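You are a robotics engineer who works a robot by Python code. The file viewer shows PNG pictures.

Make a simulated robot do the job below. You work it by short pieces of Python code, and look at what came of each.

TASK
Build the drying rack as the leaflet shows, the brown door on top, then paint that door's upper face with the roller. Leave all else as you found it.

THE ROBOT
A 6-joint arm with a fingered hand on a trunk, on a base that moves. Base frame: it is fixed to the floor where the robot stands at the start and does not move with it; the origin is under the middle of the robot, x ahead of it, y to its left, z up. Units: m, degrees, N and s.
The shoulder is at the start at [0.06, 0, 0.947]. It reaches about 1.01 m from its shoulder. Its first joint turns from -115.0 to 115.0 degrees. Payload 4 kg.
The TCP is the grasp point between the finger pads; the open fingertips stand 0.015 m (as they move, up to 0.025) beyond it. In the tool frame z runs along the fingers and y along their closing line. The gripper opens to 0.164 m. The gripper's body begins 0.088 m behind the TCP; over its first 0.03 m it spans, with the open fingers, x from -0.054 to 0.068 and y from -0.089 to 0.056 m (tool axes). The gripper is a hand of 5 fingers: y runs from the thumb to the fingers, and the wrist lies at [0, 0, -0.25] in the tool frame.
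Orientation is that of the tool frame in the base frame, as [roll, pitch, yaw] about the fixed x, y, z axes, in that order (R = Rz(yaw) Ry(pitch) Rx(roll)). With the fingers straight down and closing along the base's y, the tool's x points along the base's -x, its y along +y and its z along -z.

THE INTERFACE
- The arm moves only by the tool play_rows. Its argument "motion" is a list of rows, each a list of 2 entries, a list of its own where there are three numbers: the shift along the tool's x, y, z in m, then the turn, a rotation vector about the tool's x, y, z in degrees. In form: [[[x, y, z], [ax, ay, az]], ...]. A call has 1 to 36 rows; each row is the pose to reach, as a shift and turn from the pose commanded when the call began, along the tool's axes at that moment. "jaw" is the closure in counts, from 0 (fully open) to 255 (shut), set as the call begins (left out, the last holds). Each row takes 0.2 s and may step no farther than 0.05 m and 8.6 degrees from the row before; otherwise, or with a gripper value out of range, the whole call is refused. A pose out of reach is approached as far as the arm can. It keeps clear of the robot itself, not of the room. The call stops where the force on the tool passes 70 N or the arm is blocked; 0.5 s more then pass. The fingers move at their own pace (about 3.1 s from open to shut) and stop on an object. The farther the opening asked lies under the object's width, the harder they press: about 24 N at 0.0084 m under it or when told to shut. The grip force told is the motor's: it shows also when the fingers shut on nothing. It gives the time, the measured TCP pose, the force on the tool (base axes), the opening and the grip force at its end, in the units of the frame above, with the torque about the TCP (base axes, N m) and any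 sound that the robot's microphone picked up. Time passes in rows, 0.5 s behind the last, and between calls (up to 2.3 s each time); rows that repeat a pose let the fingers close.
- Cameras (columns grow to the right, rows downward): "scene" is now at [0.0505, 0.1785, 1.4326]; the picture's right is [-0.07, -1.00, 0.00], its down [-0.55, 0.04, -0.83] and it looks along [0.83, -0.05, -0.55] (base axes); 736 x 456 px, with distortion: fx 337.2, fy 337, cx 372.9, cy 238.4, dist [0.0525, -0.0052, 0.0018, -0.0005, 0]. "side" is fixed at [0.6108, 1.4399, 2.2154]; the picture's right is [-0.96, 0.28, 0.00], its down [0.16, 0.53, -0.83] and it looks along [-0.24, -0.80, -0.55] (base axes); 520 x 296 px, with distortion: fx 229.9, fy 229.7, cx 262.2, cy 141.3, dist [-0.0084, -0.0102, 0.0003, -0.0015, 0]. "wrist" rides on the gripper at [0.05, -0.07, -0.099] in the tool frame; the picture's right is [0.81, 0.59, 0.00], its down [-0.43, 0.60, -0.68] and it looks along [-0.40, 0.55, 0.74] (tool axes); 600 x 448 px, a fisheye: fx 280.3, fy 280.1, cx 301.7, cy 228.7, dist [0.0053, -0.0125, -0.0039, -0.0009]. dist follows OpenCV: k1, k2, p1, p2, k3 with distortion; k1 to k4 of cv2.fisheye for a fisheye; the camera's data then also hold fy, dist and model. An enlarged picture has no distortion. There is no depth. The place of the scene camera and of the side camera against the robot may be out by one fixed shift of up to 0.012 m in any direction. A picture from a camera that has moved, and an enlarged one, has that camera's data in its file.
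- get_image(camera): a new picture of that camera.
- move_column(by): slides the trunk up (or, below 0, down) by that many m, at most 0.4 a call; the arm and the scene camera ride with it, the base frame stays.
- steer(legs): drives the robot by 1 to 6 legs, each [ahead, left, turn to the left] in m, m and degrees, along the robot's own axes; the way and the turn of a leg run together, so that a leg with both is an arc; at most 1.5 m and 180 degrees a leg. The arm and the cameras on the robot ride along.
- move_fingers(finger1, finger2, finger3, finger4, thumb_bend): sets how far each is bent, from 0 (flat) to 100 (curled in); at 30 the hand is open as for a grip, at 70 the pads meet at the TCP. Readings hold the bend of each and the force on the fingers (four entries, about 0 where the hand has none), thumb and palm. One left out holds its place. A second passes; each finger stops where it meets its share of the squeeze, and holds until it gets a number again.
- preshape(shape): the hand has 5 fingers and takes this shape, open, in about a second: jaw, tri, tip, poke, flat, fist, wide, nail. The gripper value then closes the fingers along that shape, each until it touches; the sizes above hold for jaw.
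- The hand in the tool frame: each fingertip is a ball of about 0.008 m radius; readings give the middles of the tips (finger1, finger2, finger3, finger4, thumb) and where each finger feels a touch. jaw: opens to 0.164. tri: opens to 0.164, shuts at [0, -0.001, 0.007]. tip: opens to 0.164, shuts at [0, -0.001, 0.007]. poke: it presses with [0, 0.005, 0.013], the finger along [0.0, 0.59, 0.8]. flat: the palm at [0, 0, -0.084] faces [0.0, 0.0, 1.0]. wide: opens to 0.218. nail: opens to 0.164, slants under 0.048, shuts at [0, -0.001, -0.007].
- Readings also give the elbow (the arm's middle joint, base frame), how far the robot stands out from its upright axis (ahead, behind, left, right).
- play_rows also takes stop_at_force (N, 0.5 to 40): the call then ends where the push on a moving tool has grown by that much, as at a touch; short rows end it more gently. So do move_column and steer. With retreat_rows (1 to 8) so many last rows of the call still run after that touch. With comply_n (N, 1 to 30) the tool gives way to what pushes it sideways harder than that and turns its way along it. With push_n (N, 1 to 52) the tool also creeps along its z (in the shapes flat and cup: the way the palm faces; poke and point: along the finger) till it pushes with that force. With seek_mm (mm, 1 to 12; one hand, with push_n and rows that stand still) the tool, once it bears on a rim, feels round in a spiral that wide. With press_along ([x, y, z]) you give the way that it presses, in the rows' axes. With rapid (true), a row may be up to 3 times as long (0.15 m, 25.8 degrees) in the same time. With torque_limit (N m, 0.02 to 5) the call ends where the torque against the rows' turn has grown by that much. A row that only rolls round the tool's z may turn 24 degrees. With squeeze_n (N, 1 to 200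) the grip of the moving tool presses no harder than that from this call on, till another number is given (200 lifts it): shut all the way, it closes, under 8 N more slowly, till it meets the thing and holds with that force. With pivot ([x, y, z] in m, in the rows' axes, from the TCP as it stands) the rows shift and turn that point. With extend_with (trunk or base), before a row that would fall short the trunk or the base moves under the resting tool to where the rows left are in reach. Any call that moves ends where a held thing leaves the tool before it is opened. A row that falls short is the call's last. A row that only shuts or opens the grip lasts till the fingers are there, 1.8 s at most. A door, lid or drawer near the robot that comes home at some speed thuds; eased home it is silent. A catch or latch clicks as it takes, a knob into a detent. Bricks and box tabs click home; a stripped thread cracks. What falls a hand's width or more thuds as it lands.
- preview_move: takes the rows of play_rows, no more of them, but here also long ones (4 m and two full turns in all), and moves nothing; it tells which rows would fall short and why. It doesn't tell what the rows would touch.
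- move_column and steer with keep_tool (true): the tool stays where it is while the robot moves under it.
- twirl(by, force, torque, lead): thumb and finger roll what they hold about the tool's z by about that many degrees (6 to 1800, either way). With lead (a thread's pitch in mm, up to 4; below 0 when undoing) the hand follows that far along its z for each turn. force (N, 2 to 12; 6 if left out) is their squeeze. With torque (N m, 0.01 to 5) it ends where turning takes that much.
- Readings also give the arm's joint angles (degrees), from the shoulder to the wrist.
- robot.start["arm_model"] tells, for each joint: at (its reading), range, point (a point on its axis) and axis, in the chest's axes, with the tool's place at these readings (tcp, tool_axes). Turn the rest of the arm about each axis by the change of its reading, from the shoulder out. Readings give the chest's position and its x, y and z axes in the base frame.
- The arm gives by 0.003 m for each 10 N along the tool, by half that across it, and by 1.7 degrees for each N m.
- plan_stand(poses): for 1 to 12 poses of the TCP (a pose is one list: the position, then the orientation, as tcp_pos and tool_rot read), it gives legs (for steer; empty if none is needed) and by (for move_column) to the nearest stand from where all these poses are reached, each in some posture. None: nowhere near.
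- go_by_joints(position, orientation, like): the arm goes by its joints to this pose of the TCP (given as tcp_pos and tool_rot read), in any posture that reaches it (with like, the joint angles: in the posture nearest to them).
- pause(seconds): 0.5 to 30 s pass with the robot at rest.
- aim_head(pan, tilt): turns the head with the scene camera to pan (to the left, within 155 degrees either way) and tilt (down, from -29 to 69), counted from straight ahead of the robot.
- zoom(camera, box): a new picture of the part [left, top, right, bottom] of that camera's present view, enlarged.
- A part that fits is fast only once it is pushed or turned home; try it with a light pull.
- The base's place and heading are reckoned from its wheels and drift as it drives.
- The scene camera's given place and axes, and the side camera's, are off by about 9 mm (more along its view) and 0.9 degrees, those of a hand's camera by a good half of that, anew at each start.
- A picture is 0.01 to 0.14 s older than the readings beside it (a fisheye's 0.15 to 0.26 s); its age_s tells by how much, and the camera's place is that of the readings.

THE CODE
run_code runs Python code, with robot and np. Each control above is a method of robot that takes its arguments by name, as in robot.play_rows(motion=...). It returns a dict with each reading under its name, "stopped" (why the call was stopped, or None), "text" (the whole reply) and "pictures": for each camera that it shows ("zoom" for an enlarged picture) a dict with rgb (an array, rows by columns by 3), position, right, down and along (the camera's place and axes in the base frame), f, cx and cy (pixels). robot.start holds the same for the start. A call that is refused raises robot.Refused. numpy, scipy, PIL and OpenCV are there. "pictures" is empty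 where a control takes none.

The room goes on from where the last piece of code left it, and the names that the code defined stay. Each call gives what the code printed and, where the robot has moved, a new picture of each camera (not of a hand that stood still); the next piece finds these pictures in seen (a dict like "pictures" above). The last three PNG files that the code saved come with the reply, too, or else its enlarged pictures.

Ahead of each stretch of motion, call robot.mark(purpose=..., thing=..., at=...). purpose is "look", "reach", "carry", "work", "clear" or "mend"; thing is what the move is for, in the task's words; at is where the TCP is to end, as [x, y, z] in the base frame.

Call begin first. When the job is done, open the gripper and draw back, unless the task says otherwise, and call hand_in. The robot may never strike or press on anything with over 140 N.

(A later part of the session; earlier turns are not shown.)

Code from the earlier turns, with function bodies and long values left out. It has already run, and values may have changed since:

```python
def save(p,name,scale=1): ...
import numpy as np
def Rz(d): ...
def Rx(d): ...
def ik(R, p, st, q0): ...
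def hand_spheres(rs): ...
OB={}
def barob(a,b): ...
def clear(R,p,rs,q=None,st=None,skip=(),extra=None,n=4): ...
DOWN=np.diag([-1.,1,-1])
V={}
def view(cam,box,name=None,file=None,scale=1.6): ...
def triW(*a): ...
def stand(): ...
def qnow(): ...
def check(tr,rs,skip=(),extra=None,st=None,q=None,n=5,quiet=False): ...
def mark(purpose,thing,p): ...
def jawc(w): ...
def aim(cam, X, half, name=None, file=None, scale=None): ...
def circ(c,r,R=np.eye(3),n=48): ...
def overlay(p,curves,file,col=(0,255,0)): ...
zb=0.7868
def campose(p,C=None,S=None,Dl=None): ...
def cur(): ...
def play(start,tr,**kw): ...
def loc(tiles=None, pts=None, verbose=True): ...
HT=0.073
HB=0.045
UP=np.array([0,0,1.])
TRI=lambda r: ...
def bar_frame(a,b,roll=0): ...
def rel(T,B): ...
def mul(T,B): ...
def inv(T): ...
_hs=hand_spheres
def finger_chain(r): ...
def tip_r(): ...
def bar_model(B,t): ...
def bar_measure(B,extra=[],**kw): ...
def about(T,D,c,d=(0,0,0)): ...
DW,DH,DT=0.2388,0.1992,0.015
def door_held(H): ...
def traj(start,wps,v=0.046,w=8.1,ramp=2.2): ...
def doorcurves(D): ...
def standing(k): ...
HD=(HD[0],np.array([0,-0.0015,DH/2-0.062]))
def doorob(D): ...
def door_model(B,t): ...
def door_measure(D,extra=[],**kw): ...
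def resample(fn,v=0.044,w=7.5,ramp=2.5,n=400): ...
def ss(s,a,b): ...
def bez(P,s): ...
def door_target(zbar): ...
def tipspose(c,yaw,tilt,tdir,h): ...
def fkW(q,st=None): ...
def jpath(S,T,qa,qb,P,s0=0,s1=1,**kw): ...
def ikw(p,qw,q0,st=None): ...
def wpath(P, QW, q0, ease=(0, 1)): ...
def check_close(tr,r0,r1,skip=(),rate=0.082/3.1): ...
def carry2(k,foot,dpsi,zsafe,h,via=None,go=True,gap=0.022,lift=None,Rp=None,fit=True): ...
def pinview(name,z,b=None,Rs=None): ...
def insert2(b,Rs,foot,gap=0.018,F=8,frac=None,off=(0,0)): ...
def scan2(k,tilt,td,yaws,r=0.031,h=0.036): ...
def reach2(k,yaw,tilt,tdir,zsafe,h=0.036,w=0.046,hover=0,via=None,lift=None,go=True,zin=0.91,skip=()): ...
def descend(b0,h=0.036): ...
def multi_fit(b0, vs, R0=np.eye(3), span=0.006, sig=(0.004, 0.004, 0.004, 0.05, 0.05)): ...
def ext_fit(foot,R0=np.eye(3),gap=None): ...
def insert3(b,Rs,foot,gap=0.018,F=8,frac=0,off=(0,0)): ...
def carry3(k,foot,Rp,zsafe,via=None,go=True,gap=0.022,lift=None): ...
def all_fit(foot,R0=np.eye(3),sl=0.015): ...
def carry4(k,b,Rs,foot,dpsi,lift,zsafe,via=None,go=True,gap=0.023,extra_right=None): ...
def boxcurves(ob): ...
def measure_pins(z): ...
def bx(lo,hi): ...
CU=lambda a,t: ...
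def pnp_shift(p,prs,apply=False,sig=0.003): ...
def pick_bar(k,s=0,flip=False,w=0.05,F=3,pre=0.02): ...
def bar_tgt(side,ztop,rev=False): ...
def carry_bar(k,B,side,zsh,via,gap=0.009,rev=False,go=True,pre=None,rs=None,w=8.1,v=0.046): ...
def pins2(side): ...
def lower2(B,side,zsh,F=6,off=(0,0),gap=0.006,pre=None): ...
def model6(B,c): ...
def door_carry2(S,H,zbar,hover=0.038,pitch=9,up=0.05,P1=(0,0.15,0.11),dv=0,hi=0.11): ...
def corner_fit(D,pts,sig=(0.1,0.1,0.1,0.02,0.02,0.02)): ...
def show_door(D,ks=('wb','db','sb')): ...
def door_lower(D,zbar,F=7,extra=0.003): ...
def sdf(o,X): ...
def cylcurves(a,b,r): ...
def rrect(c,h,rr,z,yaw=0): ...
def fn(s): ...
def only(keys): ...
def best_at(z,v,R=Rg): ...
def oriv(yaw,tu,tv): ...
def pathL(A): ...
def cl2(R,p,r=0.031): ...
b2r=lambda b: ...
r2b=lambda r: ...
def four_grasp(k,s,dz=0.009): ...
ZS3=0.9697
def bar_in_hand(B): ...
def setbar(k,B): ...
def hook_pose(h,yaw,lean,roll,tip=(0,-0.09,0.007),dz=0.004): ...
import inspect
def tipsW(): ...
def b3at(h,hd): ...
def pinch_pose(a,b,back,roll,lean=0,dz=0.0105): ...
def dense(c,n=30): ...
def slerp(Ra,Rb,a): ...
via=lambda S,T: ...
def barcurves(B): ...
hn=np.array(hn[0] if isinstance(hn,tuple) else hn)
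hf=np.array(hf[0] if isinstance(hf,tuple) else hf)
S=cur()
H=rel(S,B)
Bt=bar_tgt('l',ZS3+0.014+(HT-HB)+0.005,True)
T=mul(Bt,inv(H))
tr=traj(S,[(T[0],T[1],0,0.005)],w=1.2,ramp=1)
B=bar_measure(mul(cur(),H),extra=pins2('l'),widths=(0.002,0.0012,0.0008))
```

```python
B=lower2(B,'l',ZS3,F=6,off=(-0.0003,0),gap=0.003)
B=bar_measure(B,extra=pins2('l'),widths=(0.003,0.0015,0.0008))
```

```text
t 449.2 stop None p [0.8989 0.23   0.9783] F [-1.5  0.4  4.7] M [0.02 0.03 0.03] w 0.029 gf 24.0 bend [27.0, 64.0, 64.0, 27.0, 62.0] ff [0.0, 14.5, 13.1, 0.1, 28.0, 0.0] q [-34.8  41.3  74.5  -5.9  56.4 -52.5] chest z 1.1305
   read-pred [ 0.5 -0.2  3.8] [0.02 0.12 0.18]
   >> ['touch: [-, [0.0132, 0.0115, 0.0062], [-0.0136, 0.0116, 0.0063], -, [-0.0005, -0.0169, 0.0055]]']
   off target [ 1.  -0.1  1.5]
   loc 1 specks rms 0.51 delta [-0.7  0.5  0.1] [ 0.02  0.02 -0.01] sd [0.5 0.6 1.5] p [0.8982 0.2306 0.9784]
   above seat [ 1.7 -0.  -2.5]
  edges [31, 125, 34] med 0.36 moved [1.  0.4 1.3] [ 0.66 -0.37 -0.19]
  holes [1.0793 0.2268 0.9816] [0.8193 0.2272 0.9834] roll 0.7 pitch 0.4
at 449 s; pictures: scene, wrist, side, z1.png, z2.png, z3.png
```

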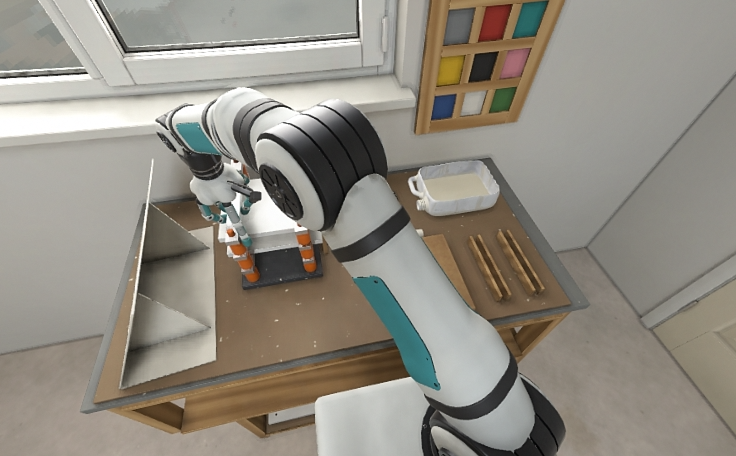

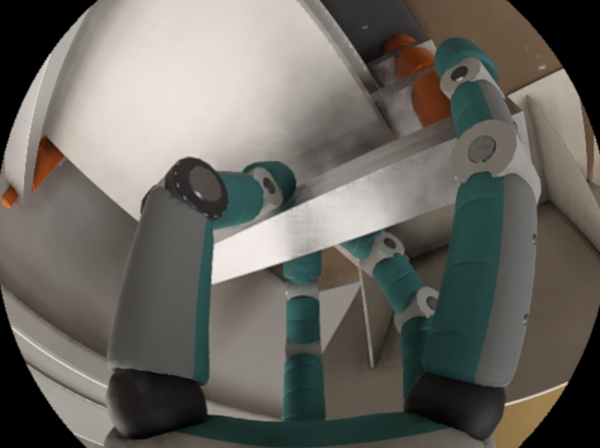

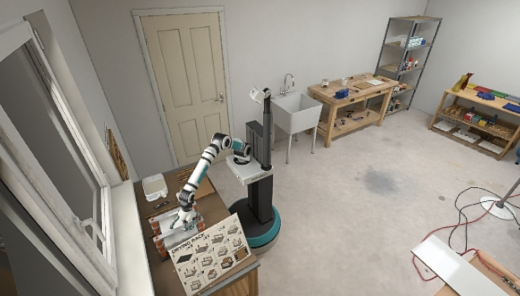

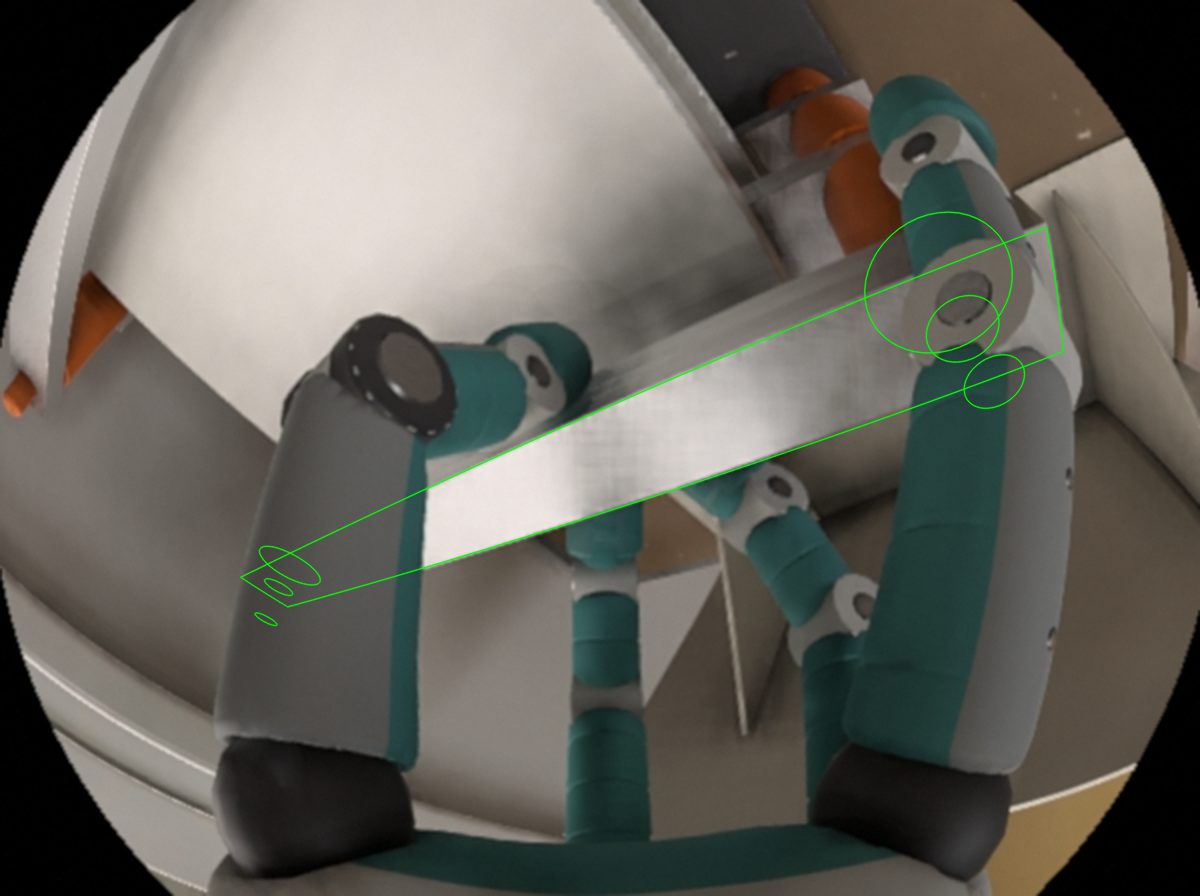

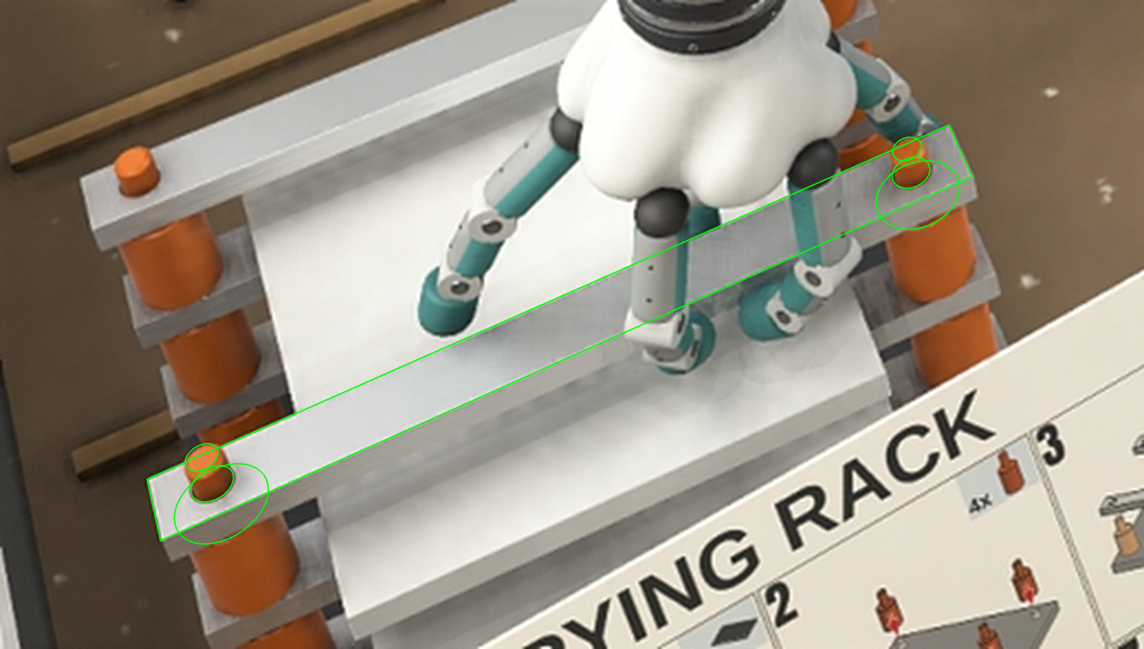

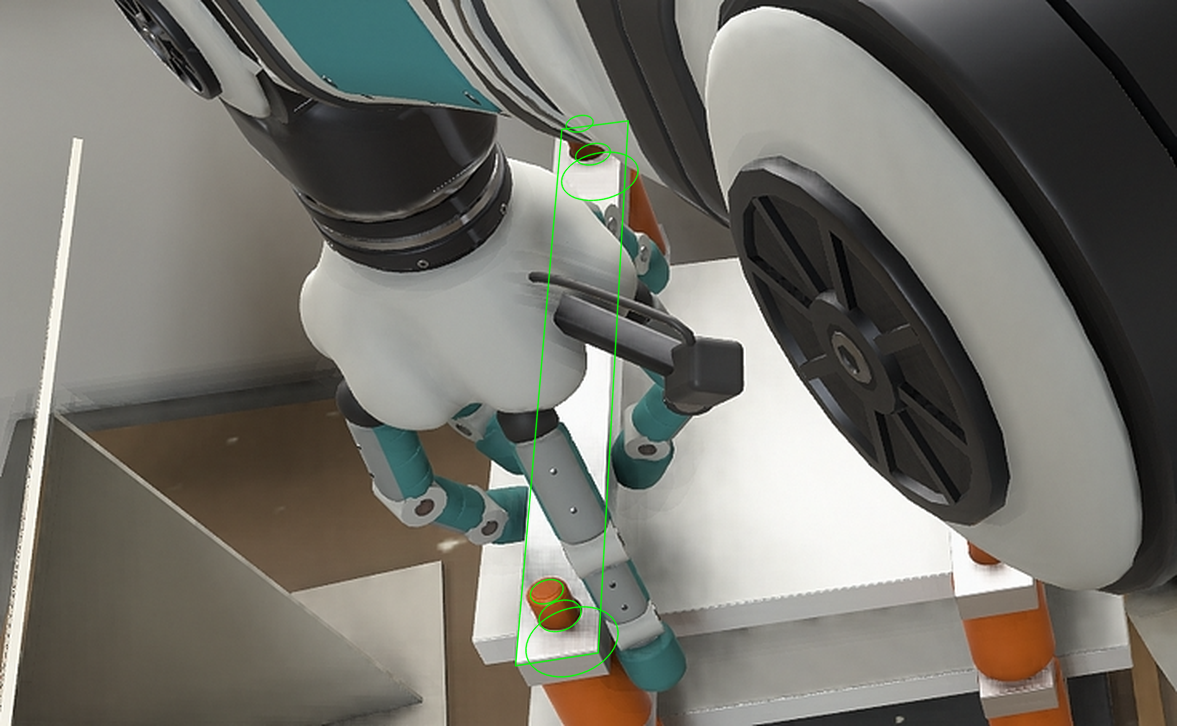

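```python
OB['bl3']=barob(np.array([0.8188,0.2273,0.9837]),np.array([1.0788,0.2273,0.9837]))
def dense(fn,n=60,**kw):
    ss_=np.linspace(0,1,n);ps=[fn(s) for s in ss_]
    def g(s):
        i=min(int(s*(n-1)),n-2);a=s*(n-1)-i
        return slerp(ps[i][0],ps[i+1][0],a),ps[i][1]*(1-a)+ps[i+1][1]*a
    return resample(g,**kw)
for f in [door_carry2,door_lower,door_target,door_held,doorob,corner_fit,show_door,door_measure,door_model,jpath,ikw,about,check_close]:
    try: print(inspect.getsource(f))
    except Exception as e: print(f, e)
print(HD, OB['brown'])
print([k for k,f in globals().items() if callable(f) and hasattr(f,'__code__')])
```

```text
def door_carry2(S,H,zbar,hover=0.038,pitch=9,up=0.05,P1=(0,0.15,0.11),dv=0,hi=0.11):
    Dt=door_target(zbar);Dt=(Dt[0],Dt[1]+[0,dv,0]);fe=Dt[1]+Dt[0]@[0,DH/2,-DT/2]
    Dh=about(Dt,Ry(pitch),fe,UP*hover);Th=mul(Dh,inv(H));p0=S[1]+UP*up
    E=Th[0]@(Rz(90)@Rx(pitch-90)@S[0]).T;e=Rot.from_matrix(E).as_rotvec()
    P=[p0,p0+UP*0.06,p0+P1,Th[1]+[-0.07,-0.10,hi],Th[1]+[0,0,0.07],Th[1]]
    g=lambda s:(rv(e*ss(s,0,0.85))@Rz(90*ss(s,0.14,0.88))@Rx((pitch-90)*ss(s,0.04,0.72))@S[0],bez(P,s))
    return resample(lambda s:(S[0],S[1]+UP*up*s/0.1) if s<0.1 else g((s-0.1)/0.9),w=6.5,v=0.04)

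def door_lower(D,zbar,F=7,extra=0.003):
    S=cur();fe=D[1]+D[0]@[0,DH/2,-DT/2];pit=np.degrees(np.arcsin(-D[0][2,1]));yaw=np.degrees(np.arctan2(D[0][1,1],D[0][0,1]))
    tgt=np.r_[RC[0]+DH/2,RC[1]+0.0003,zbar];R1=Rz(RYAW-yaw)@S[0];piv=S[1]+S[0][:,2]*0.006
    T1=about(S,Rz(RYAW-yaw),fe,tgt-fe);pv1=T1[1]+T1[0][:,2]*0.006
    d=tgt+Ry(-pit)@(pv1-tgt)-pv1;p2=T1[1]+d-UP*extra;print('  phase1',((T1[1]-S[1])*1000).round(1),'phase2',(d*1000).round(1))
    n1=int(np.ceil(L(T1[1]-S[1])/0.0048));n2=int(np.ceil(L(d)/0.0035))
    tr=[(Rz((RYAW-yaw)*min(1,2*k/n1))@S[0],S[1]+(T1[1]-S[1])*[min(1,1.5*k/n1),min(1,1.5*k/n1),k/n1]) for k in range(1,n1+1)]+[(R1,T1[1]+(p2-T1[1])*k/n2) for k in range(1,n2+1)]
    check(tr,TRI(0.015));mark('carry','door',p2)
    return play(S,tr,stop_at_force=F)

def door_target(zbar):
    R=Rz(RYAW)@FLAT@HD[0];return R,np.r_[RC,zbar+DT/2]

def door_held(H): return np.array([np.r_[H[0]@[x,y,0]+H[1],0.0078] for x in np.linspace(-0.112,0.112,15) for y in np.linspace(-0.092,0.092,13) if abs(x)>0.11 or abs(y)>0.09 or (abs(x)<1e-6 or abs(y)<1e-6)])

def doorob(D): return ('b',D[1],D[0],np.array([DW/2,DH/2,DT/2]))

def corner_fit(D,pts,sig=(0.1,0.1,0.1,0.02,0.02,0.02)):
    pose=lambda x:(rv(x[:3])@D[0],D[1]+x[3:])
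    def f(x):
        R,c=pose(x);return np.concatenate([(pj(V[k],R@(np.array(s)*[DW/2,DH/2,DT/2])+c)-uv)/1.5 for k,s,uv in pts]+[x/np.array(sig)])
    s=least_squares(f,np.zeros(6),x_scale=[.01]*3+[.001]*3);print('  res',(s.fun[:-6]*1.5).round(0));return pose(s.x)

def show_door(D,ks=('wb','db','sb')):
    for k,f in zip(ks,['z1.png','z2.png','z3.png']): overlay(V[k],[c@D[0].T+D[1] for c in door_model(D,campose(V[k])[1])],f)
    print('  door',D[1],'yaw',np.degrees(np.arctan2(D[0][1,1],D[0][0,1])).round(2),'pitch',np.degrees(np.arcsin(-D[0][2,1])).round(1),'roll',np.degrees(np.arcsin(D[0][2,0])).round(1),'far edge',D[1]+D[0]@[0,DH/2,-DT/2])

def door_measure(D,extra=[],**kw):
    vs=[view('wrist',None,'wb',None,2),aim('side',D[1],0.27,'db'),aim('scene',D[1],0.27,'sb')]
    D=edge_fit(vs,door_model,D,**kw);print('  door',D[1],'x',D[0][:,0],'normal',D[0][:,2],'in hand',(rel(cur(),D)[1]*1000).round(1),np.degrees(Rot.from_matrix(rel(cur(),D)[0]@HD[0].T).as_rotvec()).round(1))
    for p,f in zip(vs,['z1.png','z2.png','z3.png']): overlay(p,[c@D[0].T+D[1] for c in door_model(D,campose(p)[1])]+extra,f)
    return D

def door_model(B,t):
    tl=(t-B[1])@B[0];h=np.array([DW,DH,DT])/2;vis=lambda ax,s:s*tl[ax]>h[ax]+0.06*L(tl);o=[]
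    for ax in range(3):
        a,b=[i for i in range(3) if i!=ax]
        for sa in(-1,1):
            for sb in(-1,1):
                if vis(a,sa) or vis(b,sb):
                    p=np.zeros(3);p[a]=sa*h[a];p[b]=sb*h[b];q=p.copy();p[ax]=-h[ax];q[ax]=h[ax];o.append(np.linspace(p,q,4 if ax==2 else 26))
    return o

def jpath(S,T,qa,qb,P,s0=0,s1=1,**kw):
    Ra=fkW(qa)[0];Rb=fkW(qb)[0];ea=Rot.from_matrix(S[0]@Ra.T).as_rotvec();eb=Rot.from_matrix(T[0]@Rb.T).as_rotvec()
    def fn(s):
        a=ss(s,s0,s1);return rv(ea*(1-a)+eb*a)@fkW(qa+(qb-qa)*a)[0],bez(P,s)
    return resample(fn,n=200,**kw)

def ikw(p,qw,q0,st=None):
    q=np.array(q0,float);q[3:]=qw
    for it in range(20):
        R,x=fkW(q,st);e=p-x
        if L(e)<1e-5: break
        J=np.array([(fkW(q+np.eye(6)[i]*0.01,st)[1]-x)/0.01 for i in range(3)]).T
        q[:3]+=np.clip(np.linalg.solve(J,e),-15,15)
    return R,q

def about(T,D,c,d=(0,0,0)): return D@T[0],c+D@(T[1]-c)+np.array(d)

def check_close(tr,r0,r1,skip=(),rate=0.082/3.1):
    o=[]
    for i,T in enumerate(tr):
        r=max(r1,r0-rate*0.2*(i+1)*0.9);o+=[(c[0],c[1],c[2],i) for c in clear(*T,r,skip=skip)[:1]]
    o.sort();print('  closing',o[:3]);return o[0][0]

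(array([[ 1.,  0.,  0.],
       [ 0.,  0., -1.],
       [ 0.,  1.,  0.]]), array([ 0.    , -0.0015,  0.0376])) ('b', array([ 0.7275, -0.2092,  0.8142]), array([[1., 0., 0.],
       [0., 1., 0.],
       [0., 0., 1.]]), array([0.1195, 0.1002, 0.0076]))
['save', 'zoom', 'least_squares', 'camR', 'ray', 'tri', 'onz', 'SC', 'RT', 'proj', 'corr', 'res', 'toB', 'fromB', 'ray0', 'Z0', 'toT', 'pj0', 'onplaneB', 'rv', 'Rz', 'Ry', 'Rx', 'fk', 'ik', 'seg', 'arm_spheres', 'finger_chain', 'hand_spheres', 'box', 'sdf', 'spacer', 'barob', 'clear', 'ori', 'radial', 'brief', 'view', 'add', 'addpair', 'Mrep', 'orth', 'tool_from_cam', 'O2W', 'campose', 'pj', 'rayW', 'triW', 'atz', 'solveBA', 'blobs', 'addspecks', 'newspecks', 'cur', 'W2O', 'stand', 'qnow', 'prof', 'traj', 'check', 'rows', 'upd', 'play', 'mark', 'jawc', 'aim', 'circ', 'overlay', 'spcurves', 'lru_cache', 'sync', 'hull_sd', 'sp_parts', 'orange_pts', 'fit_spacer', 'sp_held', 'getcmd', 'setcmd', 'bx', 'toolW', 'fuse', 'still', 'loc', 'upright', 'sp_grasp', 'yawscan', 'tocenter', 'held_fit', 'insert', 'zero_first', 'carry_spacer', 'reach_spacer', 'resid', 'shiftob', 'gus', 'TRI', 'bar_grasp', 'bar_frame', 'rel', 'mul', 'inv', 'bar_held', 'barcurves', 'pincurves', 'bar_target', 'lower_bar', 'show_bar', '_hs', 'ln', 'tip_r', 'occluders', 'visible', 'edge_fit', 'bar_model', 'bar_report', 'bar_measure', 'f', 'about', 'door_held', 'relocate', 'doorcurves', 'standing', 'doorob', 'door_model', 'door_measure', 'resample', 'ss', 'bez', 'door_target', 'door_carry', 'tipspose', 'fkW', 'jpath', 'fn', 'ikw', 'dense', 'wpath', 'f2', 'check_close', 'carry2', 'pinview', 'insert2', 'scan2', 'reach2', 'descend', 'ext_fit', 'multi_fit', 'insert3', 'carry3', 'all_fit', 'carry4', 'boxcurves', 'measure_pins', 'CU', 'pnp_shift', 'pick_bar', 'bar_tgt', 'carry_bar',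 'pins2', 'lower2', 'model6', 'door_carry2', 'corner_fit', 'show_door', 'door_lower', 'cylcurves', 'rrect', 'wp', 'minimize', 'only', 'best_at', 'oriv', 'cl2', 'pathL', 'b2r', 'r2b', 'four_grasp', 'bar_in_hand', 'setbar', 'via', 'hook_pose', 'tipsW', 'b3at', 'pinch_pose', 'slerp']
at 449 s; pictures: none, as the robot has not moved
```

```python
p=aim('side',np.array([0.7275,-0.16,0.81]),0.17,'db0');overlay(p,boxcurves(OB['brown']),'z2.png')
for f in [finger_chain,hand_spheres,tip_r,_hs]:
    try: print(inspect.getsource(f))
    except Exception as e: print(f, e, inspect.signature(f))
print([k for k in V])
```

```text
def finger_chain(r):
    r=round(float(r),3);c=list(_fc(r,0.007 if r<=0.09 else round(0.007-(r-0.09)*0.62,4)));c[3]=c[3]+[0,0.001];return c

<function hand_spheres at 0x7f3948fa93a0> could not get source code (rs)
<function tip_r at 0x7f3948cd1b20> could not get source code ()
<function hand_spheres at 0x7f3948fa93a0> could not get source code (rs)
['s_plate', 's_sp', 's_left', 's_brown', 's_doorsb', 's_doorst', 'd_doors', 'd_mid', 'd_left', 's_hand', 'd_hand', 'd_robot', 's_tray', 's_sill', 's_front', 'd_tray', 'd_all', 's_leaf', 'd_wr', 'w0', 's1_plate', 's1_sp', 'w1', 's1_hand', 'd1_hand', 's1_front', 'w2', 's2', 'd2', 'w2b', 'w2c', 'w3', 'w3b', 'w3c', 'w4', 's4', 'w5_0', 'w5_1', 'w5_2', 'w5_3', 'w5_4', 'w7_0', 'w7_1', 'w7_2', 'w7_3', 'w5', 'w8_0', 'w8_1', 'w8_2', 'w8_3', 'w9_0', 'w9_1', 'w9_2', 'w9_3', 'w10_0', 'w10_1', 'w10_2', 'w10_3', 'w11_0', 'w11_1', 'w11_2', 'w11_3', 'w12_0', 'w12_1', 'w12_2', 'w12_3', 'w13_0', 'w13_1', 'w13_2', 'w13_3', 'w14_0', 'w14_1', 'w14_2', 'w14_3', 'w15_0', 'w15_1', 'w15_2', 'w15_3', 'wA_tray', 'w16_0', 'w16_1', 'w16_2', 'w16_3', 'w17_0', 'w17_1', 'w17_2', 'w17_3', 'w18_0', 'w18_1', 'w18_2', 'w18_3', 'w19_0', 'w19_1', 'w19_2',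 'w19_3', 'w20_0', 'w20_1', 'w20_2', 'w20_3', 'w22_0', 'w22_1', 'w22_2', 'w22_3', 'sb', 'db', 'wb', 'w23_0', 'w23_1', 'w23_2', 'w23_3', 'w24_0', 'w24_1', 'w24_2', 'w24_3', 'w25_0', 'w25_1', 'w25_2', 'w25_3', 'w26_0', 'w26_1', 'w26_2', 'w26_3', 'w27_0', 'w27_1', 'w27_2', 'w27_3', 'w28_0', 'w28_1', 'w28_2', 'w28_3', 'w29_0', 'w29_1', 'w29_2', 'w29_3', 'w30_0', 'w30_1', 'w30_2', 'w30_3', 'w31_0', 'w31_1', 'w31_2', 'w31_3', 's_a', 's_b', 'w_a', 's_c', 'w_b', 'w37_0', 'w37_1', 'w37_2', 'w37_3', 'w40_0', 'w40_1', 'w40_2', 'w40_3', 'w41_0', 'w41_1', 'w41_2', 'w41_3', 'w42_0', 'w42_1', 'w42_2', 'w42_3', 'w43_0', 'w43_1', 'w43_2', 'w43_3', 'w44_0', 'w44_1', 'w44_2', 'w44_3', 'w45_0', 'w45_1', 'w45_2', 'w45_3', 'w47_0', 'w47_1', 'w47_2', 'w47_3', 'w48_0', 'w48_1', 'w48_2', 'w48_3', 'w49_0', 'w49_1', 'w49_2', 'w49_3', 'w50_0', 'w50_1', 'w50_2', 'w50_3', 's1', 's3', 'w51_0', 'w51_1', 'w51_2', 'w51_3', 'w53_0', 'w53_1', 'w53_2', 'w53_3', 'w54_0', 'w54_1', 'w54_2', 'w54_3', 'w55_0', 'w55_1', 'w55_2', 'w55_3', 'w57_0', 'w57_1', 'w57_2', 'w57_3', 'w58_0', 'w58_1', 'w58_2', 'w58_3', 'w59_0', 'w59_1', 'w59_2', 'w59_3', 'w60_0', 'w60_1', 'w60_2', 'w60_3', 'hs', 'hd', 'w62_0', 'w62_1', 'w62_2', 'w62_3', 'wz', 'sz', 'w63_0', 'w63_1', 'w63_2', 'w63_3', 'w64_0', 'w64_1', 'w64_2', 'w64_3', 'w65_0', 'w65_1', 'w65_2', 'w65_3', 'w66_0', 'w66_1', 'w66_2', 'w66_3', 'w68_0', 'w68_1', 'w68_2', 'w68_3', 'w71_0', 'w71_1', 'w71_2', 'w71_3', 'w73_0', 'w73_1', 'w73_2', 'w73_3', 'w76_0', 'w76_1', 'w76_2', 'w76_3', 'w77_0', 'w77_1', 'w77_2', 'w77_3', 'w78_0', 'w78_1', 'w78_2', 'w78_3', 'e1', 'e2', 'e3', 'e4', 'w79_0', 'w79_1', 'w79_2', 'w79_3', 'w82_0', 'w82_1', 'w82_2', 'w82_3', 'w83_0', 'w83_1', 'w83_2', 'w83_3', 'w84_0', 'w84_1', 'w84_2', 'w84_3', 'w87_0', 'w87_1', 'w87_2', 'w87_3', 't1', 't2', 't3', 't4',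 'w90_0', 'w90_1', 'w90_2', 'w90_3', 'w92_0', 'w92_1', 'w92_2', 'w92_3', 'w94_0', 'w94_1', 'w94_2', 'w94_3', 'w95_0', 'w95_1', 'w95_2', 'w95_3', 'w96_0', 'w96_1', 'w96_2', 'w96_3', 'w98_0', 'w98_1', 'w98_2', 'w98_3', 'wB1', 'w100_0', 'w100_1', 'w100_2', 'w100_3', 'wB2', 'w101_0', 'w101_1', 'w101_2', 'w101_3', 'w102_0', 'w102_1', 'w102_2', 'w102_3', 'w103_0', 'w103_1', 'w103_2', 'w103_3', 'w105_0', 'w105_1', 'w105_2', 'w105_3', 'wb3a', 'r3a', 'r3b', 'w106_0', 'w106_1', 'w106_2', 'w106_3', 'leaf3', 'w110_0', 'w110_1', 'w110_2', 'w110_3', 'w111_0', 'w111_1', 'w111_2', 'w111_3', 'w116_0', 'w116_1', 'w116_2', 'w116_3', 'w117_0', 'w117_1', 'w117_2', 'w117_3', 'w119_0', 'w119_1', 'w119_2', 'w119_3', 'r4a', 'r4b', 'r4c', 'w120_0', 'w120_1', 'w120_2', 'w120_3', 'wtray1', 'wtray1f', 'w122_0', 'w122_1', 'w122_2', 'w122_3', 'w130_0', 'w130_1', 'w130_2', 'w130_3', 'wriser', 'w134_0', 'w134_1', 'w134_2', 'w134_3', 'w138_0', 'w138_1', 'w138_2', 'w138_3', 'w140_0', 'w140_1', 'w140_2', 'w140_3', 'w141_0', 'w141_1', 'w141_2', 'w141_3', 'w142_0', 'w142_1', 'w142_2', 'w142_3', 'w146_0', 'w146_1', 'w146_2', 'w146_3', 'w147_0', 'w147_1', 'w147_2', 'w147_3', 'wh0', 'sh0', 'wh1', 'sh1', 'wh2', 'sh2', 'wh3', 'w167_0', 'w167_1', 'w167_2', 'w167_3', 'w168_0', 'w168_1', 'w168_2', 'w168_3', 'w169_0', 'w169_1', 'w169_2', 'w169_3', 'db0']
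at 449 s; pictures: z2.png
```

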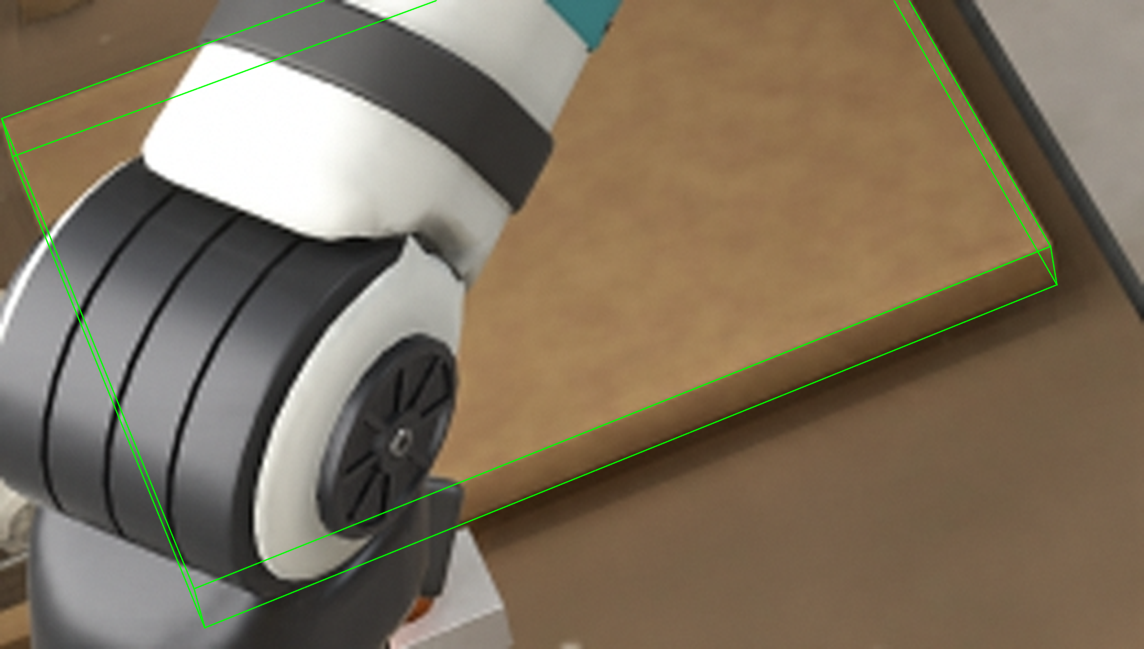

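```python
save(V['wriser'],'z1.png',V['wriser']['scale']);print(campose(V['wriser']))
for r_ in (0.016,0.025,0.033,0.045): print(r_,np.round(finger_chain(r_),4).tolist())
hs=hand_spheres(TRI(0.033));print(type(hs),len(hs));print(np.round(hs[0],4) if not isinstance(hs[0],str) else hs[0]); print(hs[1] if len(hs)==2 else '')
```

```text
(array([[ 0.6168,  0.5802,  0.5319],
       [ 0.787 , -0.4524, -0.4191],
       [-0.0026,  0.6772, -0.7358]]), array([ 0.4965, -0.391 ,  0.8963]))
0.016 [[0.045, -0.0865], [0.047, -0.033], [0.0299, -0.0036], [0.016, 0.008]]
0.025 [[0.045, -0.0865], [0.0544, -0.0338], [0.039, -0.0035], [0.025, 0.008]]
0.033 [[0.045, -0.0865], [0.0601, -0.0352], [0.0466, -0.004], [0.033, 0.008]]
0.045 [[0.045, -0.0865], [0.0672, -0.0378], [0.0575, -0.0053], [0.045, 0.008]]
<class 'tuple'> 2
[[ 0.0428 -0.0139 -0.0865  0.0105]
 [ 0.0487 -0.0158 -0.0801  0.0105]
 [ 0.0545 -0.0177 -0.0736  0.0105]
 [ 0.0604 -0.0196 -0.0672  0.0105]
 [ 0.0663 -0.0215 -0.0608  0.0105]
 [ 0.0722 -0.0234 -0.0543  0.0105]
 [ 0.078  -0.0254 -0.0479  0.0105]
 [ 0.0836 -0.0272 -0.0418  0.0095]
 [ 0.0892 -0.029  -0.0356  0.0095]
 [ 0.0948 -0.0308 -0.0295  0.0095]
 [ 0.1004 -0.0326 -0.0234  0.0095]
 [ 0.1042 -0.0339 -0.0188  0.0083]
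 [ 0.1081 -0.0351 -0.0143  0.0083]
 [ 0.1119 -0.0364 -0.0097  0.0083]
 [ 0.0265  0.0364 -0.0865  0.0105]
 [ 0.0279  0.0384 -0.0779  0.0105]
 [ 0.0294  0.0405 -0.0694  0.0105]
 [ 0.0309  0.0425 -0.0608  0.0105]
 [ 0.0324  0.0446 -0.0523  0.0105]
 [ 0.0339  0.0466 -0.0437  0.0105]
 [ 0.0353  0.0486 -0.0352  0.0105]
 [ 0.0334  0.0459 -0.0274  0.0095]
 [ 0.0314  0.0432 -0.0196  0.0095]
 [ 0.0294  0.0405 -0.0118  0.0095]
 [ 0.0274  0.0377 -0.004   0.0095]
 [ 0.0247  0.0341  0.      0.0083]
 [ 0.0221  0.0304  0.004   0.0083]
 [ 0.0194  0.0267  0.008   0.0083]
 [-0.0265  0.0364 -0.0865  0.0105]
 [-0.0279  0.0384 -0.0779  0.0105]
 [-0.0294  0.0405 -0.0694  0.0105]
 [-0.0309  0.0425 -0.0608  0.0105]
 [-0.0324  0.0446 -0.0523  0.0105]
 [-0.0339  0.0466 -0.0437  0.0105]
 [-0.0353  0.0486 -0.0352  0.0105]
 [-0.0334  0.0459 -0.0274  0.0095]
 [-0.0314  0.0432 -0.0196  0.0095]
 [-0.0294  0.0405 -0.0118  0.0095]
 [-0.0274  0.0377 -0.004   0.0095]
 [-0.0247  0.0341  0.      0.0083]
 [-0.0221  0.0304  0.004   0.0083]
 [-0.0194  0.0267  0.008   0.0083]
 [-0.0428 -0.0139 -0.0865  0.0105]
 [-0.0487 -0.0158 -0.0801  0.0105]
 [-0.0545 -0.0177 -0.0736  0.0105]
 [-0.0604 -0.0196 -0.0672  0.0105]
 [-0.0663 -0.0215 -0.0608  0.0105]
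 [-0.0722 -0.0234 -0.0543  0.0105]
 [-0.078  -0.0254 -0.0479  0.0105]
 [-0.0836 -0.0272 -0.0418  0.0095]
 [-0.0892 -0.029  -0.0356  0.0095]
 [-0.0948 -0.0308 -0.0295  0.0095]
 [-0.1004 -0.0326 -0.0234  0.0095]
 [-0.1042 -0.0339 -0.0188  0.0083]
 [-0.1081 -0.0351 -0.0143  0.0083]
 [-0.1119 -0.0364 -0.0097  0.0083]
 [ 0.     -0.045  -0.0865  0.0105]
 [ 0.     -0.0475 -0.0779  0.0105]
 [ 0.     -0.05   -0.0694  0.0105]
 [ 0.     -0.0526 -0.0608  0.0105]
 [ 0.     -0.0551 -0.0523  0.0105]
 [ 0.     -0.0576 -0.0437  0.0105]
 [ 0.     -0.0601 -0.0352  0.0105]
 [ 0.     -0.0567 -0.0274  0.0095]
 [ 0.     -0.0534 -0.0196  0.0095]
 [ 0.     -0.05   -0.0118  0.0095]
 [ 0.     -0.0466 -0.004   0.0095]
 [ 0.     -0.0421  0.      0.0083]
 [ 0.     -0.0375  0.004   0.0083]
 [ 0.     -0.033   0.008   0.0083]
 [ 0.038   0.     -0.102   0.018 ]
 [ 0.028   0.     -0.125   0.022 ]
 [ 0.0361  0.0117 -0.102   0.018 ]
 [ 0.0266  0.0087 -0.125   0.022 ]
 [ 0.0307  0.0223 -0.102   0.018 ]
 [ 0.0227  0.0165 -0.125   0.022 ]
 [ 0.0223  0.0307 -0.102   0.018 ]
 [ 0.0165  0.0227 -0.125   0.022 ]
 [ 0.0117  0.0361 -0.102   0.018 ]
 [ 0.0087  0.0266 -0.125   0.022 ]
 [ 0.      0.038  -0.102   0.018 ]
 [ 0.      0.028  -0.125   0.022 ]
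 [-0.0117  0.0361 -0.102   0.018 ]
 [-0.0087  0.0266 -0.125   0.022 ]
 [-0.0223  0.0307 -0.102   0.018 ]
 [-0.0165  0.0227 -0.125   0.022 ]
 [-0.0307  0.0223 -0.102   0.018 ]
 [-0.0227  0.0165 -0.125   0.022 ]
 [-0.0361  0.0117 -0.102   0.018 ]
 [-0.0266  0.0087 -0.125   0.022 ]
 [-0.038   0.     -0.102   0.018 ]
 [-0.028   0.     -0.125   0.022 ]
 [-0.0361 -0.0117 -0.102   0.018 ]
 [-0.0266 -0.0087 -0.125   0.022 ]
 [-0.0307 -0.0223 -0.102   0.018 ]
 [-0.0227 -0.0165 -0.125   0.022 ]
 [-0.0223 -0.0307 -0.102   0.018 ]
 [-0.0165 -0.0227 -0.125   0.022 ]
 [-0.0117 -0.0361 -0.102   0.018 ]
 [-0.0087 -0.0266 -0.125   0.022 ]
 [-0.     -0.038  -0.102   0.018 ]
 [-0.     -0.028  -0.125   0.022 ]
 [ 0.0117 -0.0361 -0.102   0.018 ]
 [ 0.0087 -0.0266 -0.125   0.022 ]
 [ 0.0223 -0.0307 -0.102   0.018 ]
 [ 0.0165 -0.0227 -0.125   0.022 ]
 [ 0.0307 -0.0223 -0.102   0.018 ]
 [ 0.0227 -0.0165 -0.125   0.022 ]
 [ 0.0361 -0.0117 -0.102   0.018 ]
 [ 0.0266 -0.0087 -0.125   0.022 ]
 [ 0.      0.     -0.11    0.026 ]
 [ 0.018   0.     -0.102   0.018 ]
 [-0.018   0.     -0.102   0.018 ]
 [ 0.      0.     -0.155   0.036 ]
 [ 0.      0.     -0.175   0.036 ]
 [ 0.      0.     -0.2     0.043 ]
 [ 0.      0.     -0.22    0.043 ]
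 [ 0.056  -0.079  -0.109   0.022 ]
 [ 0.04   -0.055  -0.125   0.014 ]]
['f1', 'f1', 'f1', 'f1', 'f1', 'f1', 'f1', 'f1', 'f1', 'f1', 'f1', 't1', 't1', 't1', 'f2', 'f2', 'f2', 'f2', 'f2', 'f2', 'f2', 'f2', 'f2', 'f2', 'f2', 't2', 't2', 't2', 'f3', 'f3', 'f3', 'f3', 'f3', 'f3', 'f3', 'f3', 'f3', 'f3', 'f3', 't3', 't3', 't3', 'f4', 'f4', 'f4', 'f4', 'f4', 'f4', 'f4', 'f4', 'f4', 'f4', 'f4', 't4', 't4', 't4', 'f5', 'f5', 'f5', 'f5', 'f5', 'f5', 'f5', 'f5', 'f5', 'f5', 'f5', 't5', 't5', 't5', 'body', 'body', 'body', 'body', 'body', 'body', 'body', 'body', 'body', 'body', 'body', 'body', 'body', 'body', 'body', 'body', 'body', 'body', 'body', 'body', 'body', 'body', 'body', 'body', 'body', 'body', 'body', 'body', 'body', 'body', 'body', 'body', 'body', 'body', 'body', 'body', 'body', 'body', 'body', 'body', 'body', 'body', 'body', 'body', 'body', 'body', 'body', 'cam', 'cam']
at 449 s; pictures: z1.png
```

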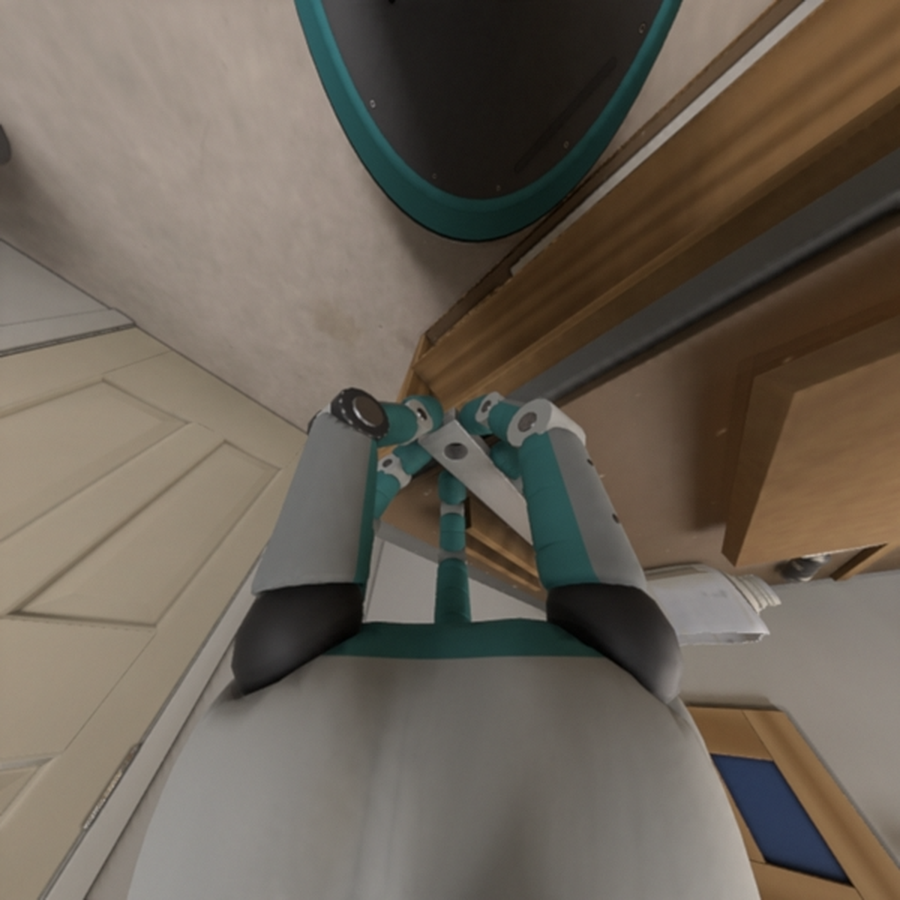

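```python
UD=0.7275;VE=-0.109
def Rp(th,yaw=0): return Rz(yaw)@Rx(th-90)@DOWN
def edge_pose(depth,th=43,r=0.031,zt=zb+0.0105,u=UD):
    R=Rp(th);return R,np.array([u,VE-depth,zt])-R@[0,0.809*r,0.008]
st=stand();q=qnow()
for th in (40,43,46):
  for depth in (-0.03,0.008,0.013):
    T=edge_pose(depth,th);q,e=ik(T[0],T[1],st,q)
    print(th,depth,T[1].round(4),q.round(),round(e,3),clear(T[0],T[1],TRI(0.031),q,st,n=5))
```

```text
40 -0.03 [ 0.7275 -0.089   0.8218] [-31.  46. 113. -47.  63. -20.] 0.0 [(0.0001, 'bench', 'f2'), (0.0093, 'br3', 'arm'), (0.0103, 'brown', 't5'), (0.02, 'nr3', 'arm'), (0.034, 'br2', 'body')]
40 0.008 [ 0.7275 -0.127   0.8218] [-27.  45. 116. -52.  60. -19.] 0.0 [(0.0001, 'bench', 'f2'), (0.0009, 'brown', 't2'), (0.009, 'br3', 'arm'), (0.0188, 'nr3', 'arm'), (0.0403, 'br2', 'arm')]
40 0.013 [ 0.7275 -0.132   0.8218] [-27.  45. 116. -52.  60. -19.] 0.0 [(0.0001, 'bench', 'f2'), (0.0009, 'brown', 't2'), (0.0095, 'br3', 'arm'), (0.02, 'nr3', 'arm'), (0.0405, 'br2', 'arm')]
43 -0.03 [ 0.7275 -0.0903  0.8212] [-30.  45. 114. -47.  60. -21.] 0.0 [(0.0009, 'bench', 'f2'), (0.0083, 'brown', 't5'), (0.0107, 'br3', 'arm'), (0.0216, 'nr3', 'arm'), (0.0371, 'br2', 'body')]
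43 0.008 [ 0.7275 -0.1283  0.8212] [-26.  43. 117. -51.  57. -21.] 0.0 [(0.0009, 'bench', 'f2'), (0.0009, 'brown', 't2'), (0.0122, 'br3', 'arm'), (0.0252, 'nr3', 'arm'), (0.0481, 'br2', 'body')]
43 0.013 [ 0.7275 -0.1333  0.8212] [-25.  43. 118. -52.  57. -21.] 0.0 [(0.0003, 'brown', 'f2'), (0.0009, 'bench', 'f2'), (0.0136, 'br3', 'arm'), (0.0269, 'nr3', 'arm'), (0.0466, 'roller', 't4')]
46 -0.03 [ 0.7275 -0.0915  0.8206] [-29.  43. 115. -46.  57. -22.] 0.0 [(0.0018, 'bench', 'f2'), (0.0063, 'brown', 't5'), (0.0138, 'br3', 'arm'), (0.0239, 'nr3', 'arm'), (0.0412, 'br2', 'body')]
46 0.008 [ 0.7275 -0.1295  0.8206] [-25.  42. 119. -51.  55. -22.] 0.0 [(0.0006, 'brown', 't2'), (0.0018, 'bench', 'f2'), (0.0186, 'br3', 'arm'), (0.0332, 'nr3', 'arm'), (0.0463, 'roller', 't4')]
46 0.013 [ 0.7275 -0.1345  0.8206] [-24.  42. 119. -51.  54. -22.] 0.0 [(-0.0005, 'brown', 'f2'), (0.0018, 'bench', 'f2'), (0.0207, 'br3', 'arm'), (0.0356, 'nr3', 'arm'), (0.0442, 'roller', 't4')]
at 449 s; pictures: none, as the robot has not moved
```

```python
S=cur()
T=edge_pose(-0.022,44,zt=zb+0.022,u=0.722)
def fn(s):
    if s<0.1: return S[0],S[1]+UP*0.035*s/0.1
    s=(s-0.1)/0.9;p0=S[1]+UP*0.035
    return slerp(S[0],T[0],ss(s,0.15,0.95)),bez([p0,p0+UP*0.05,np.array([0.80,0.12,1.09]),np.array([0.68,-0.06,1.05]),np.array([0.70,-0.085,0.90]),T[1]],s)
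tr=resample(fn)
check(tr,TRI(0.031),skip=('bl3',));check(tr[2:],TRI(0.031),skip=only(['bl3']))
```

```text
16 rows; ik err 0.0 qmin [-35.  15.  73. -47.  57. -54.] qmax [-29.  42. 121.  -6.  64. -22.] dq 8.0 
   [(0.0127, 'bench', 'f2', 15), (0.0137, 'brown', 't2', 15), (0.0161, 'nl3', 'f1', 0), (0.0212, 'br3', 'arm', 15), (0.0283, 'door2', 't2', 0)]
14 rows; ik err 0.0 qmin [-34.  15.  77. -47.  59. -54.] qmax [-29.  42. 121.  -6.  64. -22.] dq 8.0 
   [(0.0371, 'bl3', 't2', 0)]
at 449 s; pictures: none, as the robot has not moved
```

```python
mark('clear','last bar',S[1]+UP*0.035)
r=play(S,[(S[0],S[1]+UP*0.001)],jaw=jawc(0.046))
print(r['fingertips'])
assert r['grip_force']<1 and r['grip_width']>0.04
S=cur();tr=resample(fn)
mark('reach','brown door',edge_pose(0.012,44,u=0.722)[1])
r=play(S,tr);loc()
print(tipsW().round(4))
p=view('wrist',None,'wb',None,2);overlay(p,[np.linspace(c[0],c[-1],30) if len(c)==2 else c for c in boxcurves(OB['brown'])],'z1.png')
p=aim('scene',np.array([0.72,-0.11,0.81]),0.13,'sb');overlay(p,boxcurves(OB['brown']),'z2.png')
p=aim('side',np.array([0.85,0.1,0.92]),0.25,'db');save(p,'z3.png',p['scale'])
```

```text
t 449.9 stop None p [0.8998 0.2297 0.9778] F [-0.4  0.2 -0.1] M [ 0.04 -0.01  0.03] w 0.0314 gf 0.0 bend [27.0, 63.0, 63.0, 27.0, 62.0] ff [0.0, 0.7, 0.9, 0.0, 1.1, 0.1] q [-34.7  41.3  74.8  -6.   56.2 -52.4] chest z 1.1303
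   >> ['touch: [-, [0.0126, 0.0117, 0.0031], [-0.0138, 0.0114, 0.0072], -, [-0.0004, -0.0171, 0.0047]]']
   off target [ 1.7 -0.8 -1.6]
[[0.0885, -0.0284, 0.0046], [0.014, 0.0164, 0.0065], [-0.0139, 0.0184, 0.0067], [-0.0885, -0.0295, 0.0049], [-0.0007, -0.0236, 0.0063]]
Traceback (most recent call last):
  File "code275", line 4, in <module>
    assert r['grip_force']<1 and r['grip_width']>0.04
           ^^^^^^^^^^^^^^^^^^^^^^^^^^^^^^^^^^^^^^^^^^
AssertionError
at 450 s; pictures: scene, wrist, side
```

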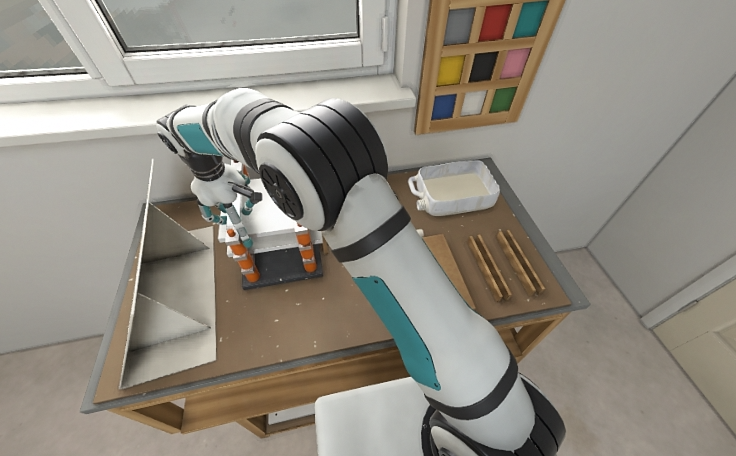

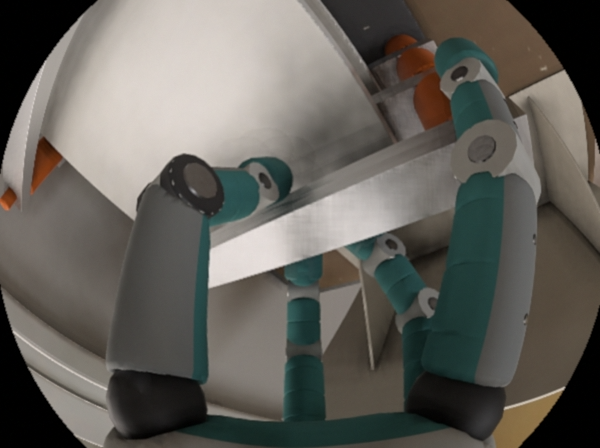

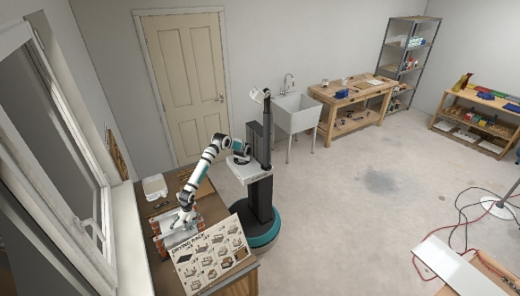

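```python
S=cur();tr=[(S[0],S[1]+UP*d) for d in (0.0006,0.0015)]+resample(fn)
mark('reach','brown door',edge_pose(0.012,44,u=0.722)[1])
r=play(S,tr);loc()
print(tipsW().round(4))
def dcurves(D):
    out=[]
    h=np.array([DW,DH,DT])/2
    for ax in range(3):
        a_,b_=[i for i in range(3) if i!=ax]
        for sa in(-1,1):
            for sb in(-1,1):
                p=np.zeros(3);p[a_]=sa*h[a_];p[b_]=sb*h[b_];q=p.copy();p[ax]=-h[ax];q[ax]=h[ax];out.append(np.linspace(p,q,30)@D[0].T+D[1])
    return out
DB=(np.array([[-1,0,0],[0,-1,0],[0,0,1.]]),np.array([0.7275,-0.2092,0.8142]))
p=view('wrist',None,'wb',None,2);overlay(p,dcurves(DB),'z1.png')
p=aim('scene',np.array([0.72,-0.11,0.81]),0.13,'sb');overlay(p,dcurves(DB),'z2.png')
p=aim('side',np.array([0.85,0.1,0.92]),0.25,'db');save(p,'z3.png',p['scale'])
```

```text
t 454.3 stop None p [ 0.722  -0.0992  0.8321] F [0.3 0.2 0.4] M [ 0.   -0.03  0.  ] w 0.0482 gf 0.0 bend [0.0, 59.0, 59.0, 0.0, 58.0] ff [0.1, 0.1, 0.0, 0.0, 0.0, 0.0] q [-29.3  41.4 117.  -46.9  58.7 -21.9] chest z 1.1304
   read-pred [ 0.6 -1.4 -1. ] [ 0.2  -0.   -0.13]
   off target [ 0.  -0.5 -0.4]
   loc: too few specks
[[ 0.6093 -0.1165  0.8646]
 [ 0.7028 -0.086   0.81  ]
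 [ 0.7416 -0.0867  0.8108]
 [ 0.8326 -0.1179  0.8645]
 [ 0.7217 -0.1253  0.851 ]]
at 454 s; pictures: scene, wrist, side, z1.png, z2.png, z3.png
```

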